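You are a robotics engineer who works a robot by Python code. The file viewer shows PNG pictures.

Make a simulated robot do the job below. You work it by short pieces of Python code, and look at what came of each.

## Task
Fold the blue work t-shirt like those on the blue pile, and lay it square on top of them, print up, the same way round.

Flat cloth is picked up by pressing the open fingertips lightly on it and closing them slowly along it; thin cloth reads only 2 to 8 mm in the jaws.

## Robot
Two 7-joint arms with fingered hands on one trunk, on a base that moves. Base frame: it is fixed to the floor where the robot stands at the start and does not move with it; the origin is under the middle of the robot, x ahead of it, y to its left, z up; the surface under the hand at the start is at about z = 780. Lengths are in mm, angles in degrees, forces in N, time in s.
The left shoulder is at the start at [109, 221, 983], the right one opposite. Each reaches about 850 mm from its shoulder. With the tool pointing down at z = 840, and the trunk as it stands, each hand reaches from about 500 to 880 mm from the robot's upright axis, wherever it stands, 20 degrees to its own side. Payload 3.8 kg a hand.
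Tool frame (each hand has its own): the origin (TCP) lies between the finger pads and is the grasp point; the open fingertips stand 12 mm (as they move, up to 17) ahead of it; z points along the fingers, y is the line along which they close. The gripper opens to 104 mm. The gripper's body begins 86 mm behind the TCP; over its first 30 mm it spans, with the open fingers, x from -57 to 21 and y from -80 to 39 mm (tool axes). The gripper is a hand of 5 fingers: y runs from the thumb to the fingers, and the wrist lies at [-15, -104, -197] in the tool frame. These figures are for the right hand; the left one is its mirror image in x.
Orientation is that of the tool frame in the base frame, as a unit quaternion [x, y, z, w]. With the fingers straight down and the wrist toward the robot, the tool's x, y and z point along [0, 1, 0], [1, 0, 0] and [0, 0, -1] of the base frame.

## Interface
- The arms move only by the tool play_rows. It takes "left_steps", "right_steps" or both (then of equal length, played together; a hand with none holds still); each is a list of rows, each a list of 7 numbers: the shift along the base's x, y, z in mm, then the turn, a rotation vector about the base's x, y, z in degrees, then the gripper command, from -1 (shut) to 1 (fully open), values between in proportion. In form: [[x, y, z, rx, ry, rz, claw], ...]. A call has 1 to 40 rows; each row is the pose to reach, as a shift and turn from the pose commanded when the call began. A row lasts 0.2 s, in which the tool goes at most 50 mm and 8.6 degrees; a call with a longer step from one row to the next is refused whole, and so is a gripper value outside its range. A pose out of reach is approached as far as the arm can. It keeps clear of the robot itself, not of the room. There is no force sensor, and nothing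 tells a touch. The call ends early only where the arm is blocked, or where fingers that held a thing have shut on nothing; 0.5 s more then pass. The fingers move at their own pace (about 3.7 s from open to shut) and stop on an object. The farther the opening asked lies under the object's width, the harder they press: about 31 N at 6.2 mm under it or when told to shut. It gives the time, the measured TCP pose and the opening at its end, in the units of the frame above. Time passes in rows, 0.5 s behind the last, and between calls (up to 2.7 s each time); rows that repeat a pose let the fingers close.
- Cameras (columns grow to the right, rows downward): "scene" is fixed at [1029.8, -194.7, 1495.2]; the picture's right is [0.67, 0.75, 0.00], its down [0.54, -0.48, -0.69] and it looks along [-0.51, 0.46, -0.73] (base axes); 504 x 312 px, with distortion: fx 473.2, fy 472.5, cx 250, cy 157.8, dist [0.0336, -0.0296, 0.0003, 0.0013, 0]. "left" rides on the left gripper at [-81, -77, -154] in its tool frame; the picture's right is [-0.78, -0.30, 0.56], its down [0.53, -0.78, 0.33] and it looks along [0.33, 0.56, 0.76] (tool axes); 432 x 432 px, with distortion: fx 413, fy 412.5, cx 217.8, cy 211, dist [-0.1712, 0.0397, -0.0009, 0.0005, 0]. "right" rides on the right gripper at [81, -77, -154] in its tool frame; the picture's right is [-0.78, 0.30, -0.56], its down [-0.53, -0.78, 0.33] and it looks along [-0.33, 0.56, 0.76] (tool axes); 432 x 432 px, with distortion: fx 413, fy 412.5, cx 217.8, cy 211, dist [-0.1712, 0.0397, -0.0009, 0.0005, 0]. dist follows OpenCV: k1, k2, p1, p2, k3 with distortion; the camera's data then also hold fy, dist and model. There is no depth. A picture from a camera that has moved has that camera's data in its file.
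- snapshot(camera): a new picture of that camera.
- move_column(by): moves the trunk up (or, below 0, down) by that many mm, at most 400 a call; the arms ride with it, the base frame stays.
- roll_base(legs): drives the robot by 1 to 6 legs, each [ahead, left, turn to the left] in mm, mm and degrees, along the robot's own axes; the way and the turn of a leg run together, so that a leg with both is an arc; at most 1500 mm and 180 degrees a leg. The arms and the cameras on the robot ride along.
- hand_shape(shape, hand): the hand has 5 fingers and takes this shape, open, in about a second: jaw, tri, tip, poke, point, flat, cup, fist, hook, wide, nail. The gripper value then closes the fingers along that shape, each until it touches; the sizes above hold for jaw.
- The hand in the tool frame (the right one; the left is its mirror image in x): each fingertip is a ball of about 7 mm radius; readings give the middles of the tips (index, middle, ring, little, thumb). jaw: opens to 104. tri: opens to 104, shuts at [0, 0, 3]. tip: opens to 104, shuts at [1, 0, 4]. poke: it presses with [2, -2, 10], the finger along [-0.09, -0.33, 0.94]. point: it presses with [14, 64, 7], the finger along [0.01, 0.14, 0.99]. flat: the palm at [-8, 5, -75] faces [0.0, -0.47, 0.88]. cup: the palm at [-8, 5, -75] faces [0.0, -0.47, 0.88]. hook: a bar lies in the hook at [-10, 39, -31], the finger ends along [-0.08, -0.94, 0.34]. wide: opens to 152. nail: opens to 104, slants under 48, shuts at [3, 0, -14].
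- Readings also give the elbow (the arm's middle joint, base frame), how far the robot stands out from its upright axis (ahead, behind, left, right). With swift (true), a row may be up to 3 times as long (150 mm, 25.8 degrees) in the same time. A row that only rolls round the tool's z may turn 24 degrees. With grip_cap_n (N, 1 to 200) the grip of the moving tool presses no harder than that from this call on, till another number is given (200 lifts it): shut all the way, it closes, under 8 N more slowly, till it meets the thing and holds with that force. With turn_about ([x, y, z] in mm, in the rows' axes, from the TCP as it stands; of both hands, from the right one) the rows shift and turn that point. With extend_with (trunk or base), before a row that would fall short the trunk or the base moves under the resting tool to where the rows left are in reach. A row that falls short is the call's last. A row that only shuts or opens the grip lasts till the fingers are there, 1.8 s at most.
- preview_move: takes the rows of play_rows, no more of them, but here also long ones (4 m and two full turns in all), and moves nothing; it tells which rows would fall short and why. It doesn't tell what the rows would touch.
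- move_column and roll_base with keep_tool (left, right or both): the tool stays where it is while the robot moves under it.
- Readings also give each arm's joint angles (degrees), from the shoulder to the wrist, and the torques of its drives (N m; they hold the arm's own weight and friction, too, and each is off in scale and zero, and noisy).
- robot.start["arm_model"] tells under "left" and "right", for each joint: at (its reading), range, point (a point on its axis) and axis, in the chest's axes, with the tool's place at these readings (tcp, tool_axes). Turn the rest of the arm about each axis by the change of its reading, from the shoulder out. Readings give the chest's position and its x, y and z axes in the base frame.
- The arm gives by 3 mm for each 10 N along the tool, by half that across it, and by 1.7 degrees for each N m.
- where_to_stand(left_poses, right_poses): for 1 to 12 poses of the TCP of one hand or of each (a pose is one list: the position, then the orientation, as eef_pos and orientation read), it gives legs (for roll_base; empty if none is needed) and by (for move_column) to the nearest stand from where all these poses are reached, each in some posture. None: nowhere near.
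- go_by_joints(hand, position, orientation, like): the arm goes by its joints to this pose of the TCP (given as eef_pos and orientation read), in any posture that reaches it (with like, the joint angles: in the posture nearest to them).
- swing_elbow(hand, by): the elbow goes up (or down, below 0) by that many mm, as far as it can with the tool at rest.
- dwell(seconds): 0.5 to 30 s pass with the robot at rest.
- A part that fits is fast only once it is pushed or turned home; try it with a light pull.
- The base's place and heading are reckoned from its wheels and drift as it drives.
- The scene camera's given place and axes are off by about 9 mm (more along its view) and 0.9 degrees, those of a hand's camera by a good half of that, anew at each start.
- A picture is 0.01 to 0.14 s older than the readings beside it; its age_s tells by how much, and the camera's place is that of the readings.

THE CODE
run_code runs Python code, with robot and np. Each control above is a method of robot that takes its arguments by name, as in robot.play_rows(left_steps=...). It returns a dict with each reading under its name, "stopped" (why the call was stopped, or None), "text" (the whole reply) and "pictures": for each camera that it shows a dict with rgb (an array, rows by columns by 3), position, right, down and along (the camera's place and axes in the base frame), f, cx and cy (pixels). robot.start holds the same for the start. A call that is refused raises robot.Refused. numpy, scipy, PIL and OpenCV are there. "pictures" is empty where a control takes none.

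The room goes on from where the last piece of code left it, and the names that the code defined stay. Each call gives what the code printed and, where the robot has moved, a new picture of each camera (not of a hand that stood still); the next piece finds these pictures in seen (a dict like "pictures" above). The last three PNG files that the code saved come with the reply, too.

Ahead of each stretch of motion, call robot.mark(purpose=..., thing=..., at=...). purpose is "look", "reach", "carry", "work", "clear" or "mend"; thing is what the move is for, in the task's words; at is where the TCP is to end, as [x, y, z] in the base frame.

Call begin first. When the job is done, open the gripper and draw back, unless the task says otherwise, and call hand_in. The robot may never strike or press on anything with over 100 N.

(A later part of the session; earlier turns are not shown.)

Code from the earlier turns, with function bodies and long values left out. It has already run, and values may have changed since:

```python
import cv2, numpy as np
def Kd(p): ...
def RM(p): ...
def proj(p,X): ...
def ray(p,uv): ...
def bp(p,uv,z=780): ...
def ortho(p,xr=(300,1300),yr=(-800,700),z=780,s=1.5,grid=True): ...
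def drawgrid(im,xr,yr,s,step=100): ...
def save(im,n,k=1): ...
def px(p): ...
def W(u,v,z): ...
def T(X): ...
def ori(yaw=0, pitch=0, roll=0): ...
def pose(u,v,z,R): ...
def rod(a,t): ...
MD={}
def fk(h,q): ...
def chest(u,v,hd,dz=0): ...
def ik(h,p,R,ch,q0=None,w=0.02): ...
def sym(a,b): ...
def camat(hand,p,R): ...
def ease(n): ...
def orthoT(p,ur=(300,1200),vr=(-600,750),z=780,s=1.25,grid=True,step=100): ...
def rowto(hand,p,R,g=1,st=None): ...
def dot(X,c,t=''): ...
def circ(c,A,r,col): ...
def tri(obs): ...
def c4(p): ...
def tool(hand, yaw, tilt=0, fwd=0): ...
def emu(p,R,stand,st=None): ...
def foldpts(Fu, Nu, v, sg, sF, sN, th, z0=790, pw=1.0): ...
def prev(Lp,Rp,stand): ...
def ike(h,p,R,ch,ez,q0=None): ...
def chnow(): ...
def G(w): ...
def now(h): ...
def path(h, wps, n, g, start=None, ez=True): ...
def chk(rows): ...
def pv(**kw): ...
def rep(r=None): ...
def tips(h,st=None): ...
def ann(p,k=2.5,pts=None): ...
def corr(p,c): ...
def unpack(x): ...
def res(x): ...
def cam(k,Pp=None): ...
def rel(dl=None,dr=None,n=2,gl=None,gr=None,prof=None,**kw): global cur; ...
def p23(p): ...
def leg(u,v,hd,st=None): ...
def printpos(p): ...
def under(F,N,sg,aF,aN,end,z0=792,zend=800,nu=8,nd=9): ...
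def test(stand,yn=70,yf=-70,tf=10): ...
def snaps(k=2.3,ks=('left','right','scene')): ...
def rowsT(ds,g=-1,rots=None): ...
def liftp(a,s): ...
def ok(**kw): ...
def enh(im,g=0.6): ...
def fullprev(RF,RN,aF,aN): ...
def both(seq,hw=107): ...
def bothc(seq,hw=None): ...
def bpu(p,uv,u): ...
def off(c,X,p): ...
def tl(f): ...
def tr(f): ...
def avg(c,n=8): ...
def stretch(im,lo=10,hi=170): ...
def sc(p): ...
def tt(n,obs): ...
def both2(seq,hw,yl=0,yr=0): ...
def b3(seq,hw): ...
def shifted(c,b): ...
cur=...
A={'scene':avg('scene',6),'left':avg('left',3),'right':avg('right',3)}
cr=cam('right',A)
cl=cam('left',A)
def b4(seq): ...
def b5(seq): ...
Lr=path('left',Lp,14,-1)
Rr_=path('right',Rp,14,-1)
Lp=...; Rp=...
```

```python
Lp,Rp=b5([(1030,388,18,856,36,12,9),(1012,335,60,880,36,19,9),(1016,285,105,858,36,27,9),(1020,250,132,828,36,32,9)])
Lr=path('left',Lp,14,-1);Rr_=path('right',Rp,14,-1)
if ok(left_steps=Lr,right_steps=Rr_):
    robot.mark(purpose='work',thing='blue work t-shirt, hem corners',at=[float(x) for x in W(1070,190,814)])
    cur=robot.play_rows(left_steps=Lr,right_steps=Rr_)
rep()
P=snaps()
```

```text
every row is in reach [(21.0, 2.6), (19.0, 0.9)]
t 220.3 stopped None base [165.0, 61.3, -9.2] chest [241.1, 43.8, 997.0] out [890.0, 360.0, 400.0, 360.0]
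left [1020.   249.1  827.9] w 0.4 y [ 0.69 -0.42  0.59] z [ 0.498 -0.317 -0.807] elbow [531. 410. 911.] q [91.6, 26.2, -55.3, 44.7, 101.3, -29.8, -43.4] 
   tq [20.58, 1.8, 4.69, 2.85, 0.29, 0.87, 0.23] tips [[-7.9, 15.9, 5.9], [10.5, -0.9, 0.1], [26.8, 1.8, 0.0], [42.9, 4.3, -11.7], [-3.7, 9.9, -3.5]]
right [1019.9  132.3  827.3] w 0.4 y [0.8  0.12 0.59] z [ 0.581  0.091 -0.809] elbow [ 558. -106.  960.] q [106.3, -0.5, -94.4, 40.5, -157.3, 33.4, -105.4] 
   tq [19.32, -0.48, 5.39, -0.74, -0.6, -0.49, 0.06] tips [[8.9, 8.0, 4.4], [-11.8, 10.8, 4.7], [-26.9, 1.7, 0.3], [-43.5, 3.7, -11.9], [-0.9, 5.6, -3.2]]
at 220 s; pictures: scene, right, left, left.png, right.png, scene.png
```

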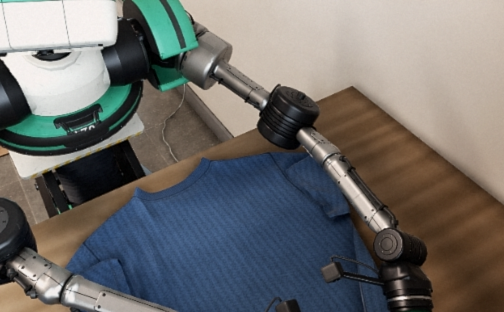

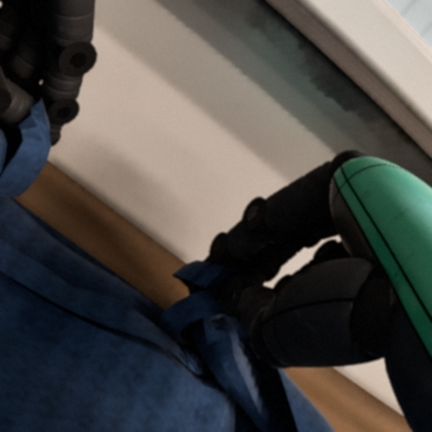

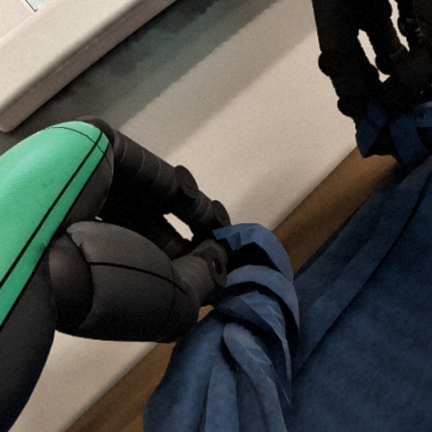

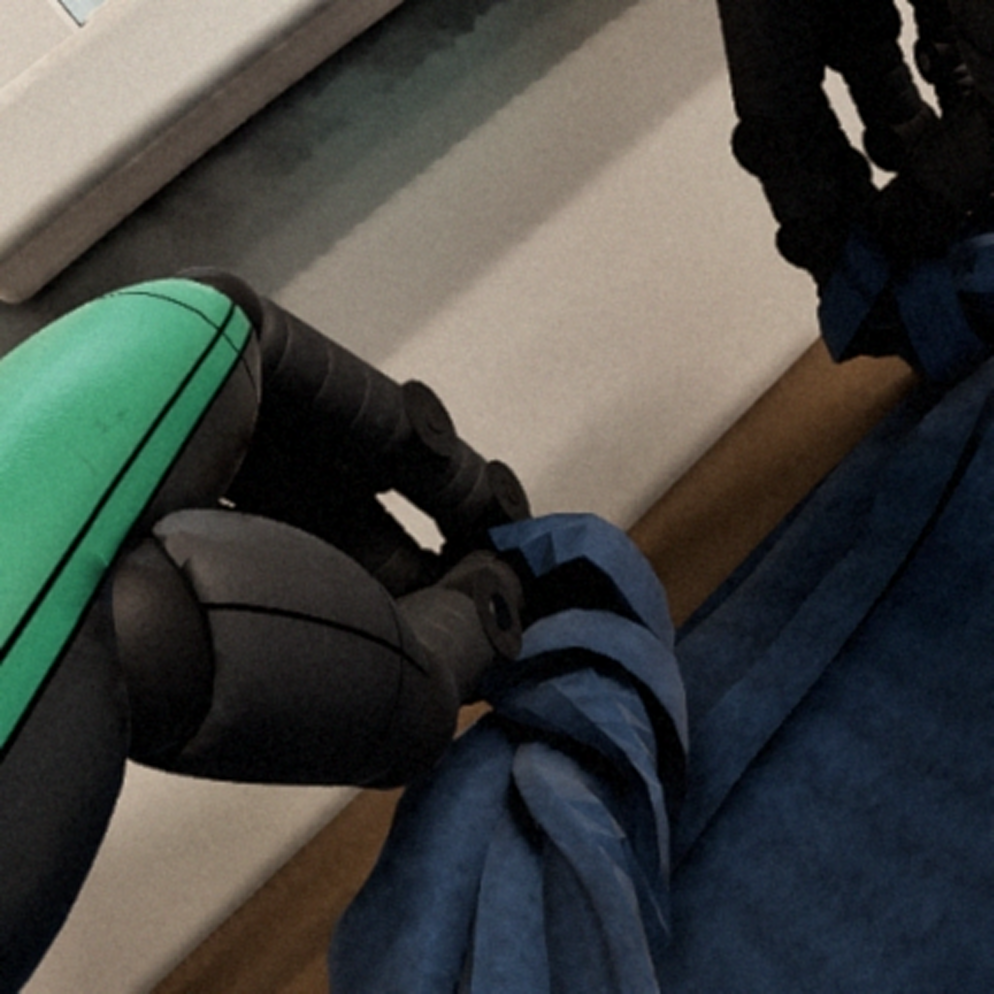

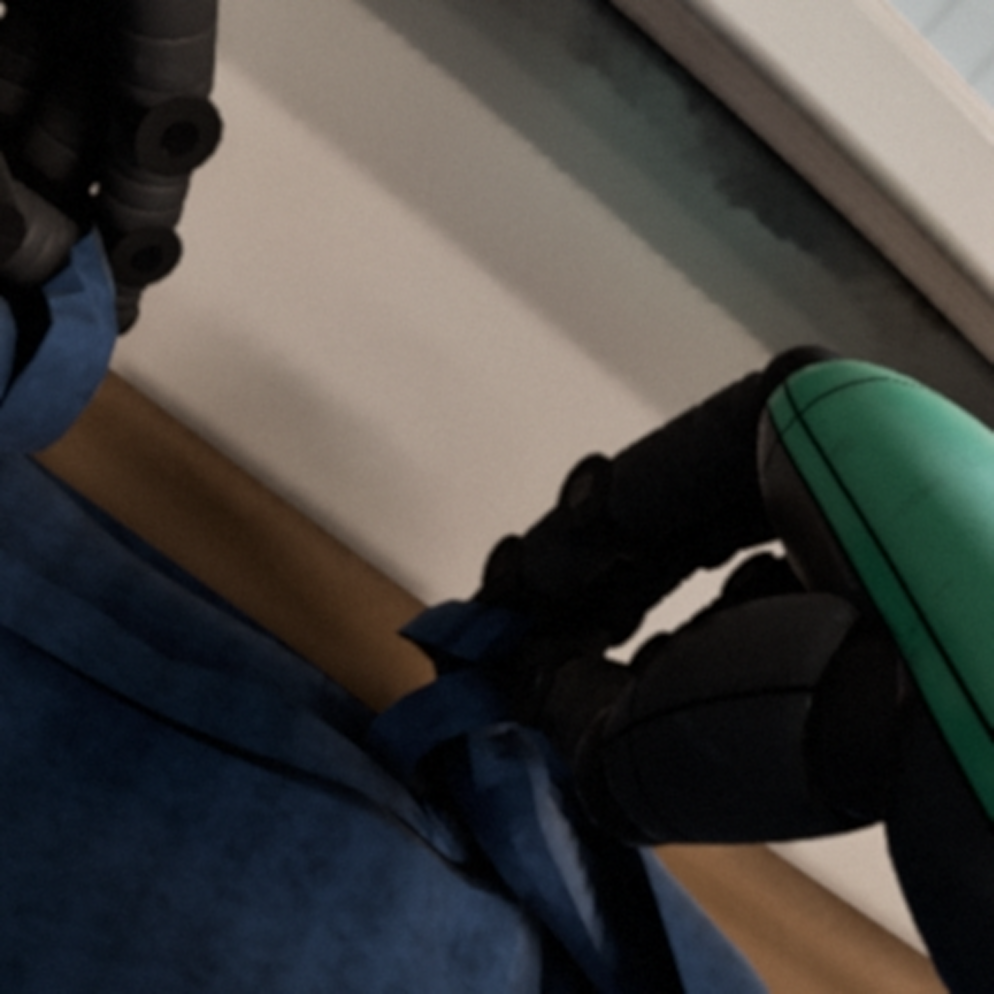

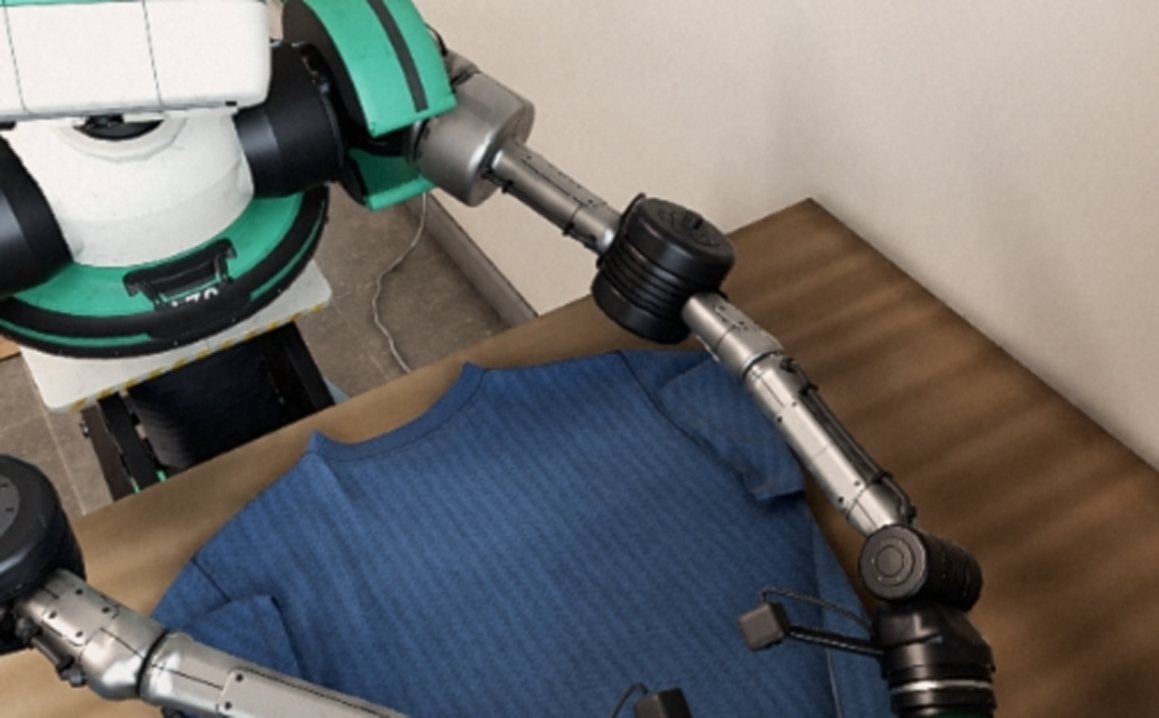

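```python
cur=robot.roll_base(legs=[leg(184,88,0)])
rep()
Lp,Rp=b5([(1076,244,132,815,38,31,8)])
Lr=path('left',Lp,4,-1);Rr_=path('right',Rp,4,-1)
if not cur['stopped'] and ok(left_steps=Lr,right_steps=Rr_):
    cur=robot.play_rows(left_steps=Lr,right_steps=Rr_)
rep()
A={'scene':avg('scene',3),'left':avg('left',3),'right':avg('right',3)}
save(stretch(orthoT(cam('scene',A),(380,1130),(-150,560),z=786,s=0.9,step=50),0,170),'a.png')
save(np.hstack([stretch(A[k]['f32'],0,130) for k in('left','right')]),'b.png',2)
```

```text
t 221.8 stopped None base [198.4, 54.5, -9.3] chest [272.9, 39.0, 996.6] out [900.0, 380.0, 400.0, 360.0]
left [1052.   248.7  826.5] w 0.4 y [ 0.69 -0.42  0.59] z [ 0.495 -0.316 -0.809] elbow [563. 410. 911.] q [91.6, 26.2, -55.3, 44.7, 101.3, -29.8, -43.3] 
   tq [21.14, 1.53, 4.9, 3.15, 0.31, 0.86, 0.27] tips [[-7.9, 15.9, 5.9], [10.5, -0.9, 0.1], [26.8, 1.8, 0.0], [42.9, 4.3, -11.7], [-3.7, 9.9, -3.5]]
right [1052.   131.8  826.3] w 0.4 y [0.8  0.12 0.59] z [ 0.579  0.092 -0.81 ] elbow [ 590. -106.  960.] q [106.3, -0.6, -94.3, 40.3, -157.2, 33.4, -105.5] 
   tq [19.64, -0.52, 5.01, -0.29, -0.61, -0.42, 0.11] tips [[8.9, 8.0, 4.4], [-11.8, 10.8, 4.7], [-26.9, 1.7, 0.3], [-43.5, 3.7, -11.9], [-0.9, 5.6, -3.2]]
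every row is in reach [(8.0, 0.7), (8.0, 0.7)]
t 223.6 stopped None base [198.2, 54.5, -9.3] chest [272.1, 39.2, 996.9] out [920.0, 380.0, 360.0, 360.0]
left [1075.7  244.1  816. ] w 0.4 y [ 0.68 -0.4   0.62] z [ 0.529 -0.317 -0.787] elbow [579. 365. 919.] q [93.5, 16.4, -47.9, 27.7, 106.9, -30.6, -60.1] 
   tq [20.78, 1.39, 2.61, 4.25, 0.35, 0.73, 0.24] tips [[-7.9, 15.9, 5.9], [10.5, -0.9, 0.1], [26.8, 1.8, 0.0], [42.9, 4.3, -11.7], [-3.7, 9.9, -3.5]]
right [1074.3  130.9  815.9] w 0.4 y [0.78 0.11 0.62] z [ 0.612  0.085 -0.787] elbow [569. -29. 947.] q [103.9, -16.0, -99.3, 10.2, -149.8, 19.4, -110.4] 
   tq [19.61, -1.64, 1.13, -1.29, -0.54, -0.53, 0.05] tips [[8.9, 8.0, 4.4], [-11.8, 10.8, 4.7], [-26.9, 1.7, 0.3], [-43.5, 3.7, -11.9], [-0.9, 5.6, -3.2]]
at 224 s; pictures: scene, right, left, a.png, b.png
```

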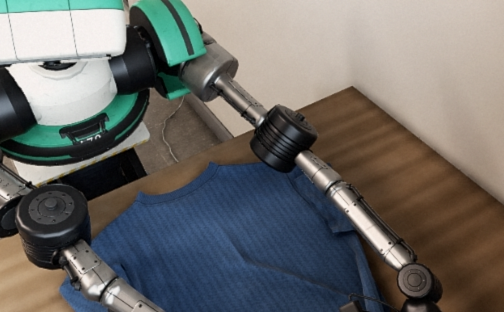

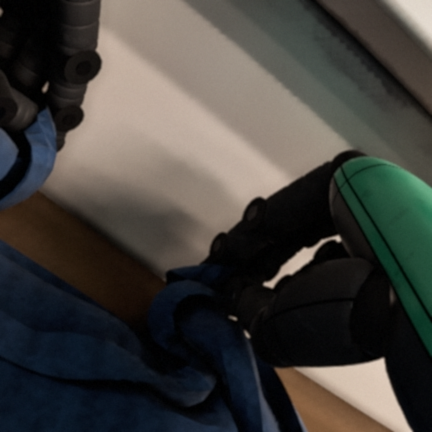

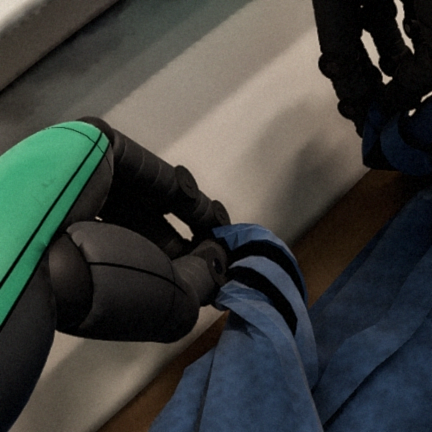

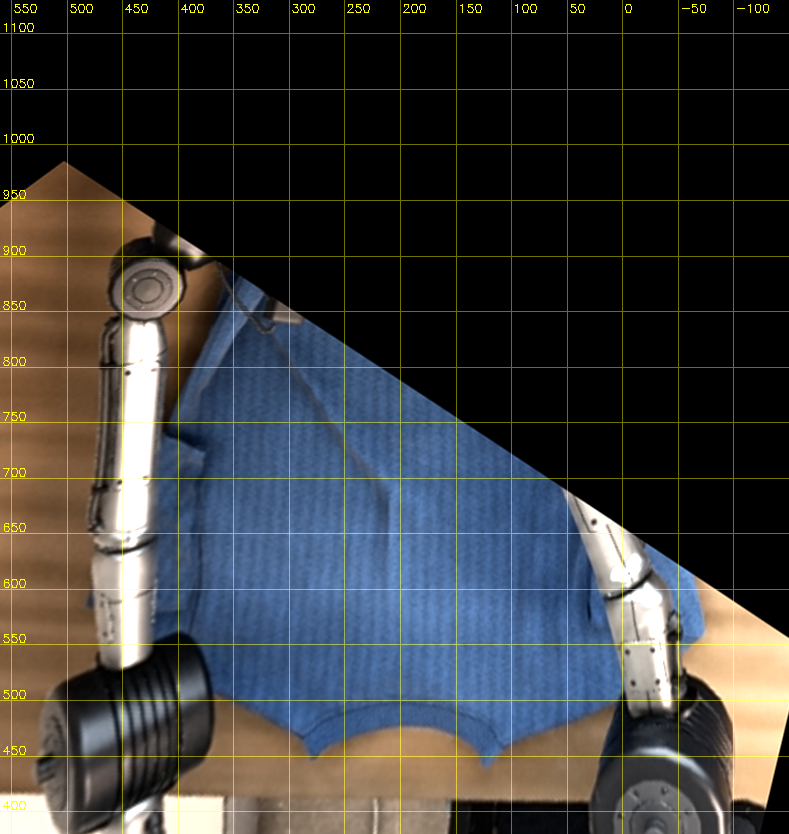

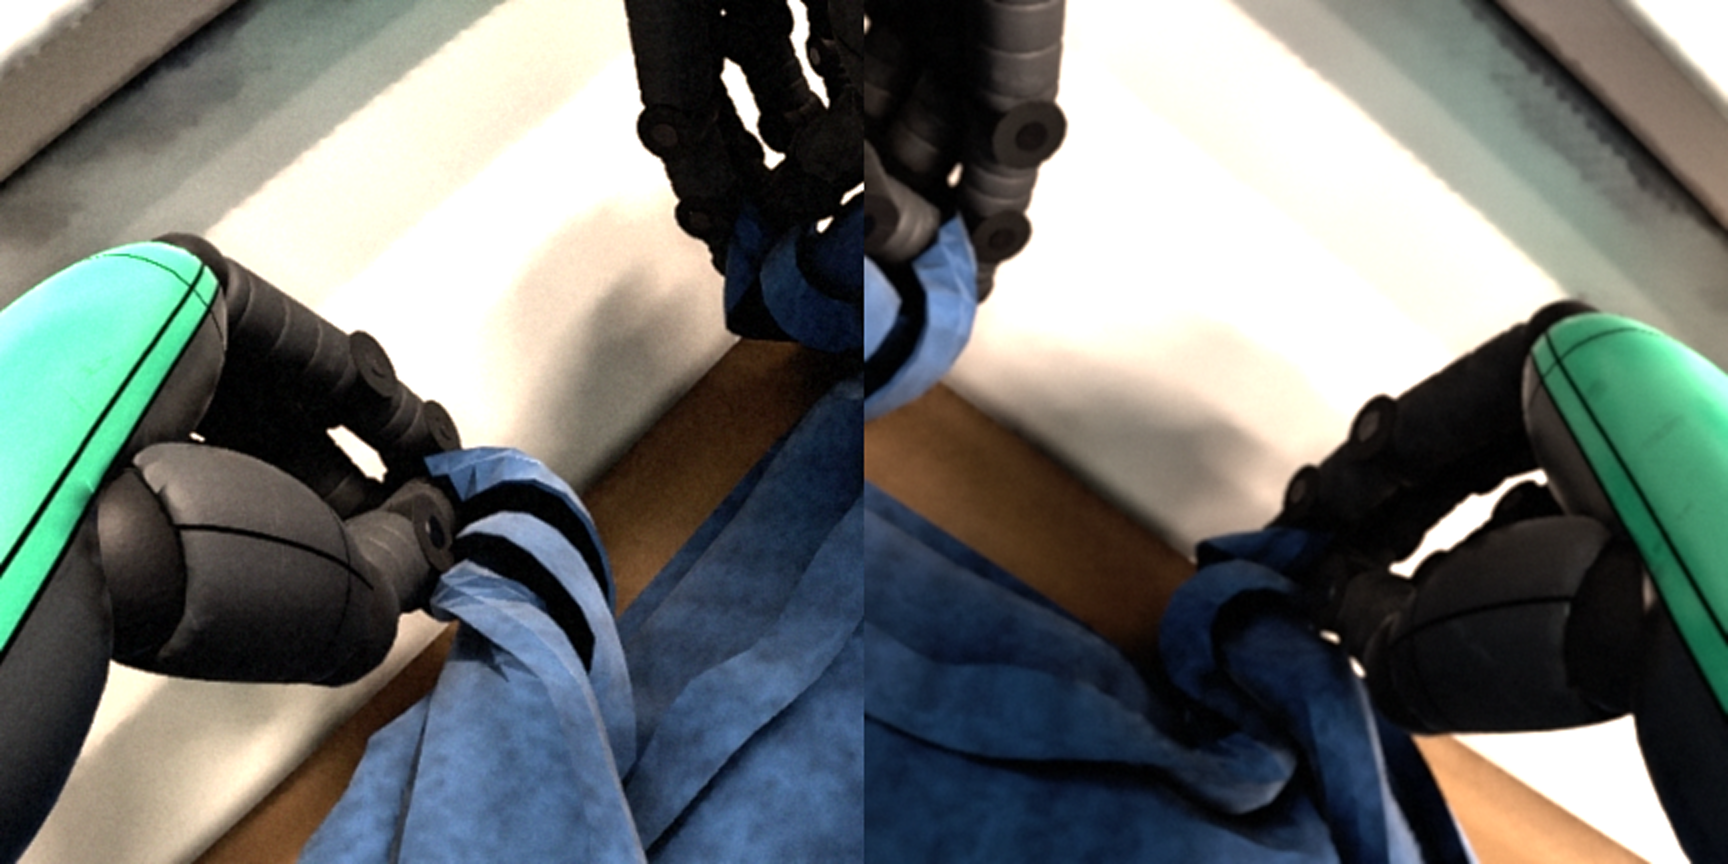

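```python
robot.mark(purpose='clear',thing='blue work t-shirt',at=[float(x) for x in W(760,370,1040)])
g3=[G(12),G(24),G(34),G(40)]
rel((-8,0,6),(-8,0,6),gl=g3,gr=g3,n=4)
Lp,Rp=b5([(1030,255,120,855,36,28,8),(930,310,70,960,22,16,6),(770,370,20,1040,0,5,5)])
Lr=path('left',Lp,13,G(45));Rr_=path('right',Rp,13,G(45))
if ok(left_steps=Lr,right_steps=Rr_):
    cur=robot.play_rows(left_steps=Lr,right_steps=Rr_)
rep()
A={'scene':avg('scene',3),'left':avg('left',4),'right':avg('right',4)}
o=[orthoT(cam(k,A),(700,1140),(-100,480),z=790,s=0.7,step=50) for k in ('left','right')]
save(stretch(np.hstack(o),0,150),'a.png')
save(np.hstack([stretch(A[k]['f32'],0,150) for k in('left','right')]),'b.png',2)
```

```text
every row is in reach [(37.0, 4.8), (36.0, 4.2)]
t 228.2 stopped None base [198.2, 54.5, -9.3] chest [271.8, 39.2, 997.4] out [650.0, 380.0, 540.0, 430.0]
left [ 770.   370.8 1039.7] w 44.6 y [ 1.   -0.09  0.  ] z [ 0.003  0.    -1.   ] elbow [ 455.  547. 1036.] q [124.2, 61.2, -63.8, 97.1, 82.3, -95.1, 28.9] 
   tq [12.71, -1.86, 6.14, -2.01, -0.4, 0.69, 0.17] tips [[-5.9, 28.7, 4.0], [11.1, 28.5, 4.1], [27.4, 29.4, 1.2], [41.6, 32.1, -11.9], [0.1, -29.9, 3.1]]
right [ 769.8   20.1 1040.8] w 46.1 y [ 1.    0.09 -0.  ] z [-0.     0.003 -1.   ] elbow [ 529. -273. 1106.] q [137.1, 33.0, -80.0, 94.0, -96.6, 92.1, -124.1] 
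   tq [14.12, -0.95, 6.99, -2.86, -0.61, -0.57, -0.01] tips [[5.5, 30.0, 3.4], [-10.9, 29.9, 3.7], [-27.7, 30.1, 0.0], [-43.0, 31.6, -13.6], [0.1, -31.2, 3.6]]
at 228 s; pictures: scene, right, left, a.png, b.png
```

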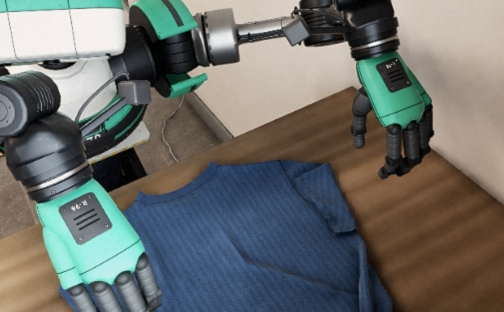

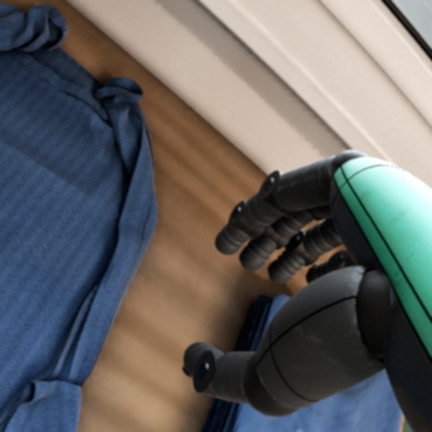

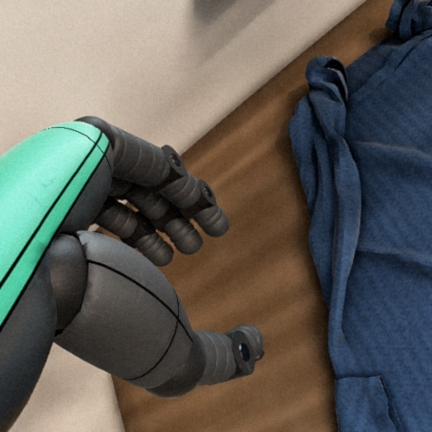

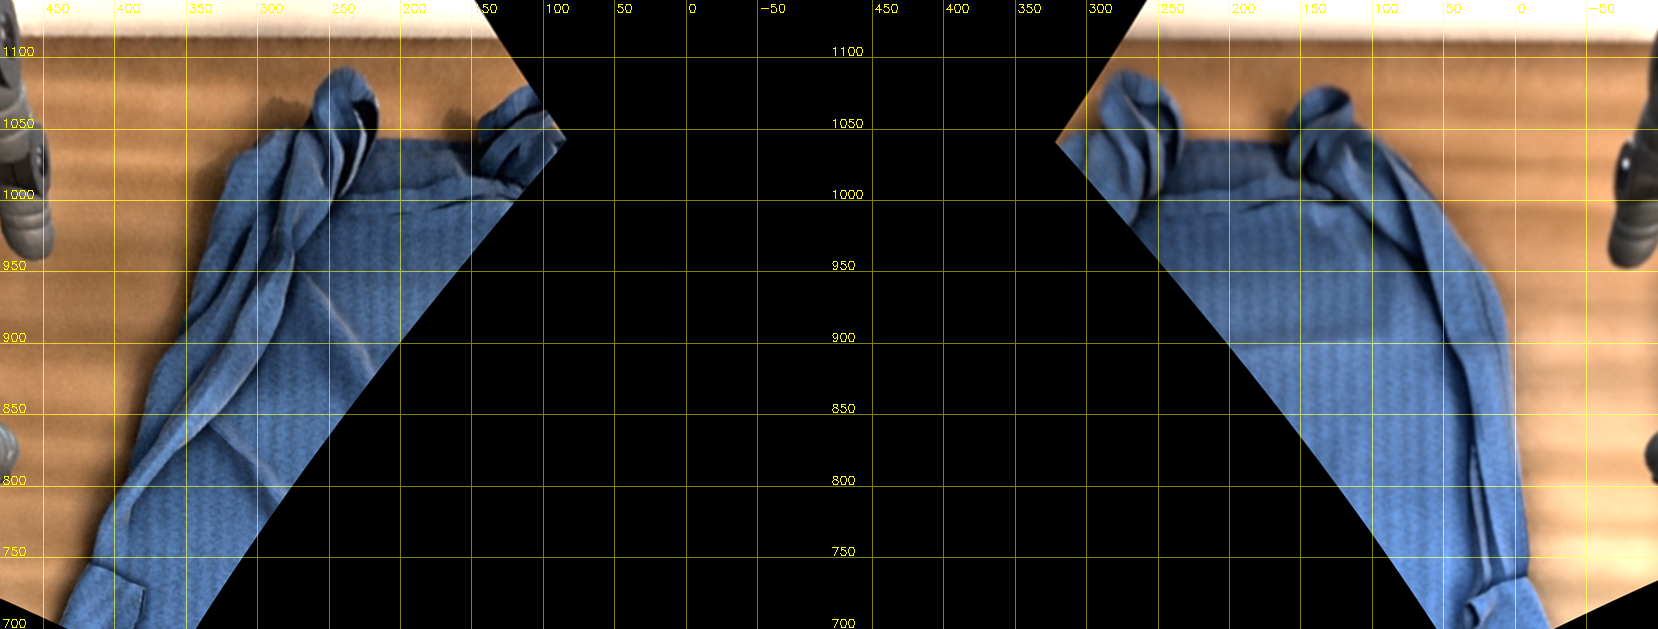

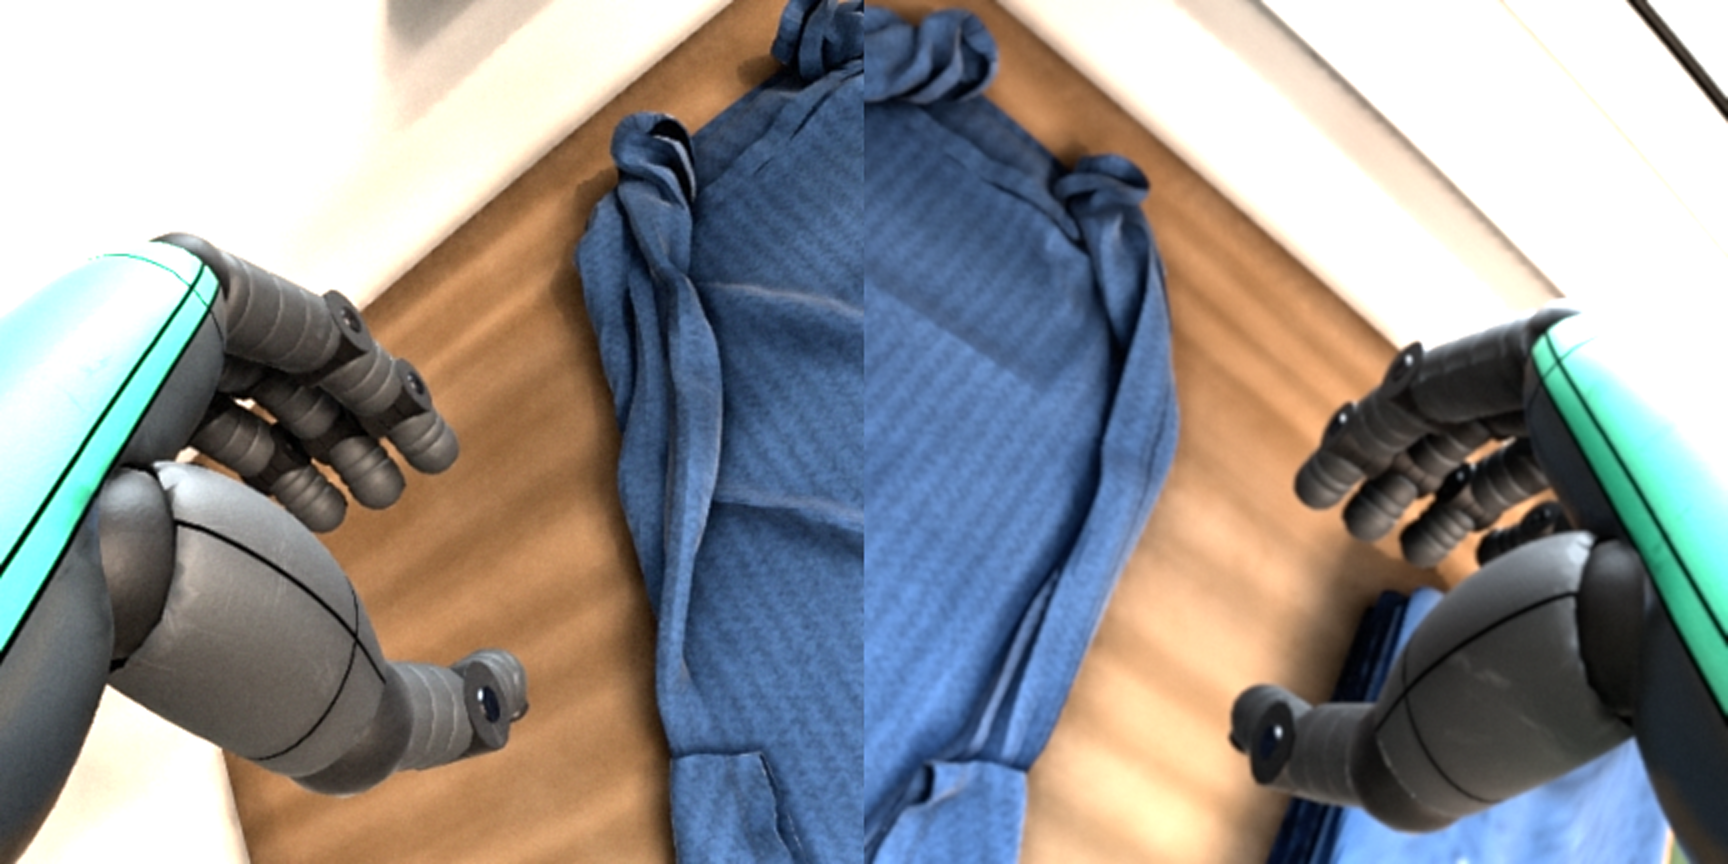

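```python
for st in [(20,88,0),(60,88,0)]:
  for y in (65,75):
    Lp=[(W(640,470,950),tool('left',-y,5)),(W(630,450,792),tool('left',-y,5)),(W(630,335,915),tool('left',-y,5)),(W(630,210,805),tool('left',-y,5))]
    Rp=[(W(620,-70,950),tool('right',y,5)),(W(620,-45,792),tool('right',y,5)),(W(620,62,915),tool('right',y,5)),(W(620,62,915),tool('right',y,5))]
    print(st,y,prev(Lp,Rp,st)[:400])
    for h,(p,R) in (('left',Lp[1]),('right',Rp[1])):
        q,e,pts=ik(h,p,R,chest(*st),np.array(cur[h+'_joint angles']));print(h,q.round(0),round(e,1),T(pts[3]).round(0),T(pts[5]).round(0))
```

```text
(20, 88, 0) 65 right hand would fall short: row 1, 2, 3, 4 (row 1: joint 7 at its end (1 is at the shoulder); short by 45.0 mm and 21.0 degrees; another posture of the arm reaches the last pose; with extend_with the robot looks for a place from 
left [ 91.  68. -62.  80. 109. -73. -59.] 0.0 [258. 569. 950.] [584. 544. 990.]
right [ 153.   41. -144.  115.  -91.   19. -169.] 73.2 [ 313. -311. 1124.] [ 509. -101.  964.]
(20, 88, 0) 75 right hand would fall short: row 1, 2, 3, 4 (row 1: joint 7 at its end (1 is at the shoulder); short by 56.0 mm and 30.0 degrees; another posture of the arm reaches the last pose; with extend_with the robot looks for a place from 
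left [ 90.  63. -58.  74. 110. -81. -70.] 0.0 [275. 559. 943.] [601. 550. 990.]
right [ 152.   40. -144.  117.  -98.   17. -169.] 104.1 [ 317. -309. 1121.] [499. -94. 952.]
(60, 88, 0) 65 right hand would fall short: row 1, 2, 3, 4 (row 1: joint 7 at its end (1 is at the shoulder); short by 38.0 mm and 19.0 degrees; another posture of the arm reaches the last pose; with extend_with the robot looks for a place from 
left [ 94.  77. -70.  91. 114. -69. -58.] 0.0 [258. 587. 967.] [584. 544. 990.]
right [ 156.   45. -144.  121.  -92.   22. -169.] 60.9 [ 336. -329. 1122.] [ 522. -104.  969.]
(60, 88, 0) 75 right hand would fall short: row 1, 2, 3, 4 (row 1: joint 7 at its end (1 is at the shoulder); short by 52.0 mm and 27.0 degrees; another posture of the arm reaches the last pose; with extend_with the robot looks for a place from 
left [ 91.  73. -65.  85. 116. -76. -68.] 0.0 [274. 581. 958.] [601. 550. 990.]
right [ 155.   44. -144.  123.  -98.   20. -169.] 92.5 [ 342. -324. 1121.] [513. -94. 957.]
at 228 s; pictures: scene
```

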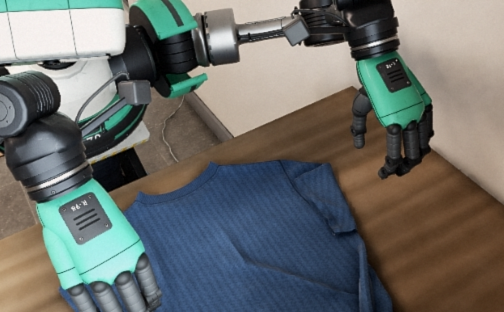

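```python
for st in [(20,88,0),(50,88,0)]:
  for y,t in ((65,0),(75,0),(75,-4)):
    Lp=[(W(640,470,950),tool('left',-85,3)),(W(630,450,792),tool('left',-90,3)),(W(630,335,915),tool('left',-85,3)),(W(630,210,805),tool('left',-75,3))]
    Rp=[(W(620,-70,950),tool('right',-y,t)),(W(620,-45,792),tool('right',-y,t)),(W(620,62,915),tool('right',-y-8,t)),(W(620,175,805),tool('right',-y-15,t))]
    print(st,y,t,'L',prev(Lp,None,st)[:200],'R',prev(None,Rp,st)[:300])
    for h,(p,R) in (('left',Lp[1]),('right',Rp[1]),('right',Rp[3])):
        q,e,pts=ik(h,p,R,chest(*st),np.array(cur[h+'_joint angles']));print('  ',h,q.round(0),round(e,1),T(pts[3]).round(0),T(pts[5]).round(0))
```

```text
(20, 88, 0) 65 0 L every row is in reach R right hand would fall short: row 4 (row 4: joint 2, 6 at its end (1 is at the shoulder); short by 8.0 mm and 0.0 degrees; the last pose is in reach with the trunk moved by -50.0 mm; with extend_with the robot looks for a place fro
   left [ 92.  55. -55.  61. 108. -96. -84.] 0.0 [310. 533. 938.] [635. 554. 990.]
   right [ 118.   27.  -98.   93. -112.  108.  -53.] 0.0 [ 398. -241. 1015.] [562.  43. 989.]
   right [ 120.  -20. -103.   41.  -97.  112.  -45.] 12.7 [ 389.   -6. 1018.] [ 578.  262. 1003.]
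(20, 88, 0) 75 0 L every row is in reach R right hand would fall short: row 4 (row 4: joint 2, 6 at its end (1 is at the shoulder); short by 35.0 mm and 2.0 degrees; no clear posture reaches the last pose from here; it does with the base 100.0 mm ahead and 0.0 to the left;
   left [ 92.  55. -55.  61. 108. -96. -84.] 0.0 [310. 533. 938.] [635. 554. 990.]
   right [ 118.   24.  -99.   88. -109.  112.  -46.] 0.0 [ 403. -226. 1015.] [578.  52. 989.]
   right [ 122.  -20. -108.   40.  -87.  112.  -36.] 25.3 [ 388.   -7. 1025.] [ 587.  255. 1004.]
(20, 88, 0) 75 -4 L every row is in reach R right hand would fall short: row 4 (row 4: joint 2, 6 at its end (1 is at the shoulder); short by 19.0 mm and 1.0 degrees; no clear posture reaches the last pose from here; it does with the base 100.0 mm ahead and 0.0 to the left;
   left [ 92.  55. -55.  61. 108. -96. -84.] 0.0 [310. 533. 938.] [635. 554. 990.]
   right [ 117.   26.  -98.   92. -111.  111.  -43.] 0.0 [ 400. -235. 1012.] [565.  48. 988.]
   right [ 121.  -20. -106.   42.  -92.  112.  -33.] 18.3 [ 388.   -7. 1023.] [ 578.  261. 1002.]
(50, 88, 0) 65 0 L every row is in reach R every row is in reach
   left [ 89.  62. -57.  72. 113. -92. -82.] 0.0 [309. 556. 941.] [635. 554. 990.]
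   right [ 119.   30.  -98.  101. -111.  110.  -49.] 0.0 [ 422. -253. 1017.] [562.  43. 989.]
   right [ 123.  -20. -108.   47.  -89.  112.  -39.] 1.5 [ 417.   -7. 1033.] [ 586.  274. 1002.]
(50, 88, 0) 75 0 L every row is in reach R right hand would fall short: row 4 (row 4: joint 2, 6 at its end (1 is at the shoulder); short by 6.0 mm and 0.0 degrees; the last pose is in reach with the trunk moved by -50.0 mm; with extend_with the robot looks for a place fro
   left [ 89.  62. -57.  72. 113. -92. -82.] 0.0 [309. 556. 941.] [635. 554. 990.]
   right [ 121.   27. -101.   96. -105.  112.  -41.] 0.0 [ 427. -238. 1026.] [578.  52. 989.]
   right [ 125.  -20. -111.   46.  -80.  112.  -31.] 13.6 [ 416.   -8. 1038.] [ 596.  266. 1004.]
(50, 88, 0) 75 -4 L every row is in reach R every row is in reach
   left [ 89.  62. -57.  72. 113. -92. -82.] 0.0 [309. 556. 941.] [635. 554. 990.]
   right [ 119.   29.  -99.   99. -109.  112.  -38.] 0.0 [ 424. -248. 1018.] [565.  48. 988.]
   right [ 124.  -20. -110.   47.  -84.  112.  -28.] 7.2 [ 416.   -7. 1037.] [ 587.  272. 1001.]
at 228 s; pictures: scene
```

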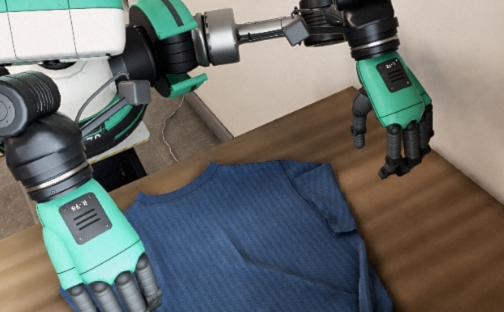

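```python
robot.mark(purpose='reach',thing='blue work t-shirt, sleeves',at=[float(x) for x in W(640,460,900)])
cur=robot.roll_base(legs=[leg(50,82,0)])
Lp=[(W(640,455,910),tool('left',-92,3))]
Rp=[(W(620,-50,910),tool('right',-68,0))]
Lr=path('left',Lp,13,G(45));Rr_=path('right',Rp,13,G(45))
if ok(left_steps=Lr,right_steps=Rr_):
    cur=robot.play_rows(left_steps=Lr,right_steps=Rr_)
rep()
A={'scene':avg('scene',4),'left':avg('left',3),'right':avg('right',3)}
save(stretch(orthoT(cam('scene',A),(380,950),(-150,560),z=786,s=0.7,step=50),0,170),'a.png')
o=[orthoT(cam('left',A),(420,900),(200,560),z=786,s=0.6,step=50),orthoT(cam('right',A),(420,900),(-160,200),z=786,s=0.6,step=50)]
save(stretch(np.hstack(o),0,170),'b.png')
```

```text
every row is in reach [(15.0, 8.4), (14.0, 7.0)]
t 234.0 stopped None base [65.0, 66.8, -9.2] chest [137.7, 57.7, 997.1] out [640.0, 380.0, 540.0, 390.0]
left [639.3 455.  910.6] w 44.6 y [-0.03 -1.    0.  ] z [ 0.054 -0.003 -0.999] elbow [341. 534. 989.] q [107.5, 57.8, -60.7, 61.9, 114.0, -106.3, -78.9] 
   tq [14.81, 1.33, 5.61, 0.55, 0.6, 0.28, 0.22] tips [[-5.9, 28.7, 4.0], [11.1, 28.5, 4.1], [27.4, 29.4, 1.2], [41.6, 32.1, -11.9], [0.1, -29.9, 3.1]]
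right [619.4 -50.6 909.4] w 46.1 y [ 0.37 -0.93  0.  ] z [ 0.007 -0.002 -1.   ] elbow [ 393. -238. 1140.] q [147.1, 24.4, -113.1, 96.5, -86.1, 105.7, -50.8] 
   tq [13.36, 0.62, 6.08, -3.73, -0.69, 0.33, 0.04] tips [[5.5, 30.0, 3.4], [-10.9, 29.9, 3.7], [-27.7, 30.1, 0.0], [-43.0, 31.6, -13.6], [0.1, -31.2, 3.6]]
at 234 s; pictures: scene, right, left, a.png, b.png
```

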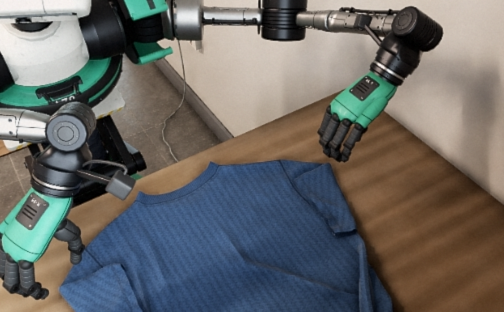

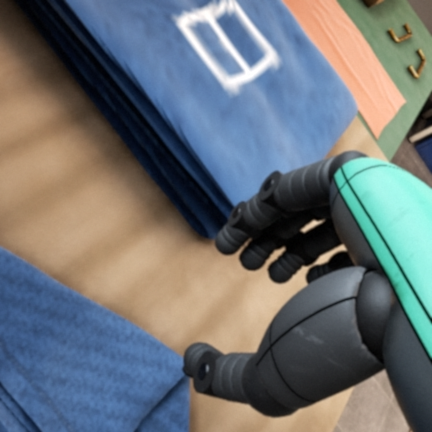

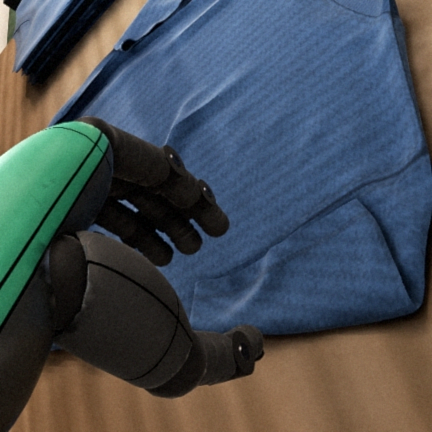

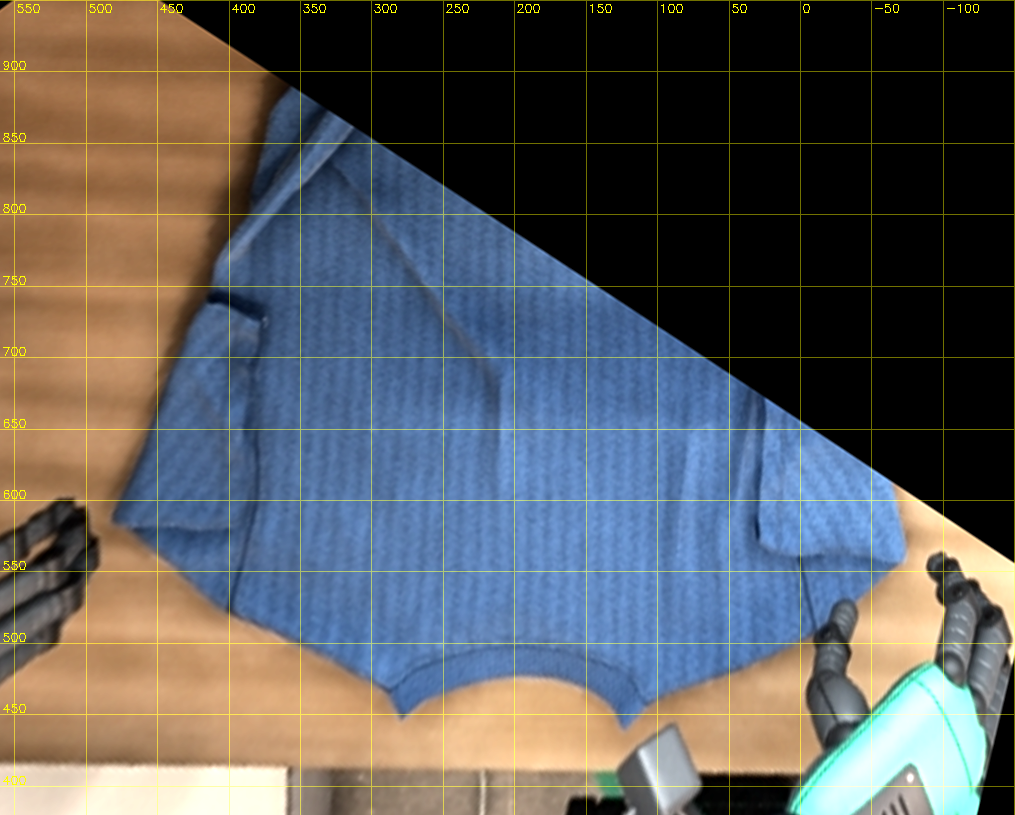

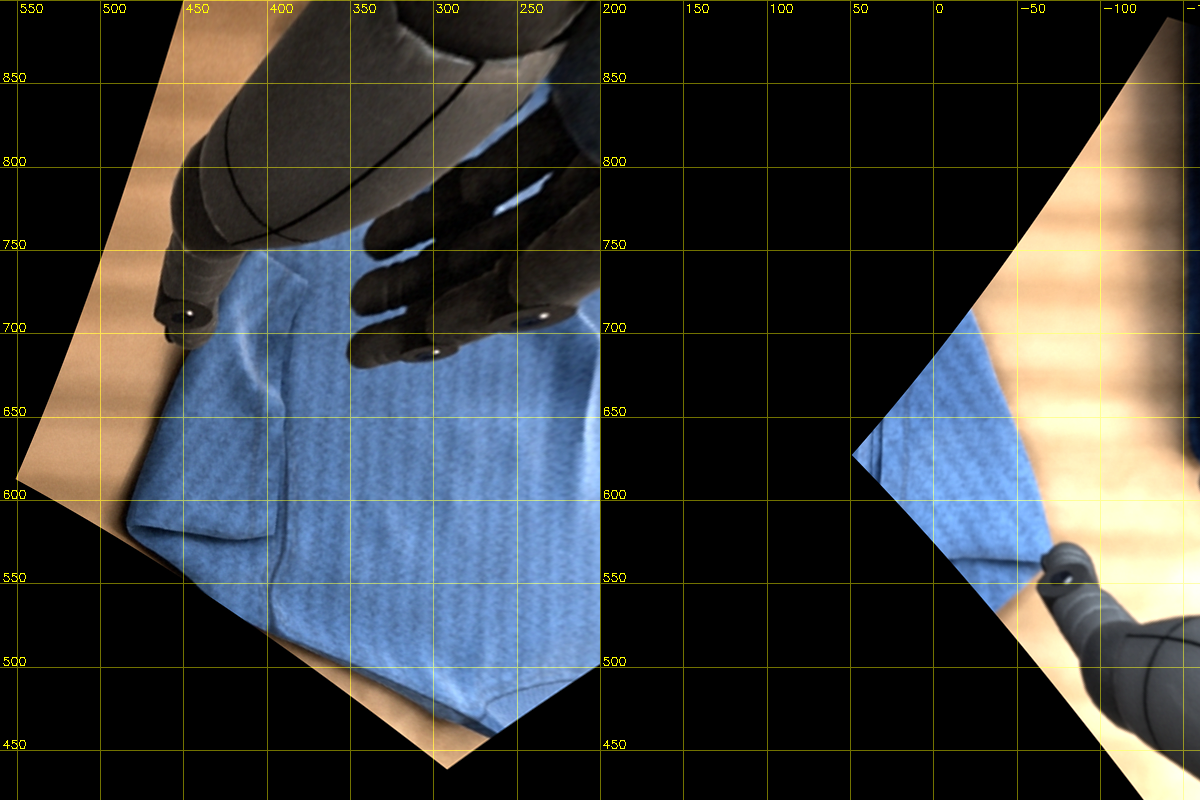

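```python
Lg=tool('left',-102,2);Rg=tool('right',-71,0)
robot.mark(purpose='reach',thing='blue work t-shirt, sleeves',at=[float(x) for x in W(613,468,792)])
Lr=path('left',[(W(614,468,825),Lg),(W(613,468,792.3),Lg)],8,G(40))
Rr_=path('right',[(W(604,-54,825),Rg),(W(604,-54,793.3),Rg)],8,G(40))
if ok(left_steps=Lr,right_steps=Rr_):
    cur=robot.play_rows(left_steps=Lr,right_steps=Rr_)
rep()
print(T(tips('left')).round(1),T(tips('right')).round(1))
P=snaps(ks=('left','right'))
```

```text
every row is in reach [(19.0, 2.0), (18.0, 0.6)]
t 236.1 stopped None base [65.0, 66.8, -9.2] chest [136.8, 57.7, 997.3] out [630.0, 380.0, 550.0, 390.0]
left [612.6 468.  793.4] w 38.9 y [-0.21 -0.98  0.  ] z [ 0.032 -0.009 -0.999] elbow [317. 548. 953.] q [94.2, 63.0, -63.8, 67.1, 116.2, -101.0, -94.7] 
   tq [12.11, 2.76, 5.31, -0.11, 0.37, -0.05, 0.15] tips [[-6.5, 26.8, 4.3], [10.9, 26.1, 4.2], [26.8, 28.0, -1.1], [42.3, 30.5, -12.6], [0.5, -28.2, 3.3]]
right [604.  -53.9 794.7] w 40.3 y [ 0.33 -0.94 -0.01] z [-0.     0.008 -1.   ] elbow [ 417. -242. 1096.] q [137.2, 25.0, -118.4, 103.4, -92.1, 98.5, -38.2] 
   tq [12.54, 0.29, 5.54, -1.99, -0.3, 0.27, 0.04] tips [[5.1, 27.1, 3.5], [-11.0, 27.0, 3.2], [-28.5, 27.9, -0.4], [-42.1, 30.4, -12.9], [0.1, -27.8, 2.3]]
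[[600.8 443.1 788.9]
 [618.  440.1 789.6]
 [633.  435.  795.4]
 [647.2 429.4 807.4]
 [619.1 495.4 790.1]] [[617.7 -77.8 791. ]
 [602.5 -83.  791.3]
 [586.3 -89.7 794.8]
 [574.3 -96.6 807.2]
 [594.9 -27.6 792.6]]
at 236 s; pictures: scene, right, left, left.png, right.png
```

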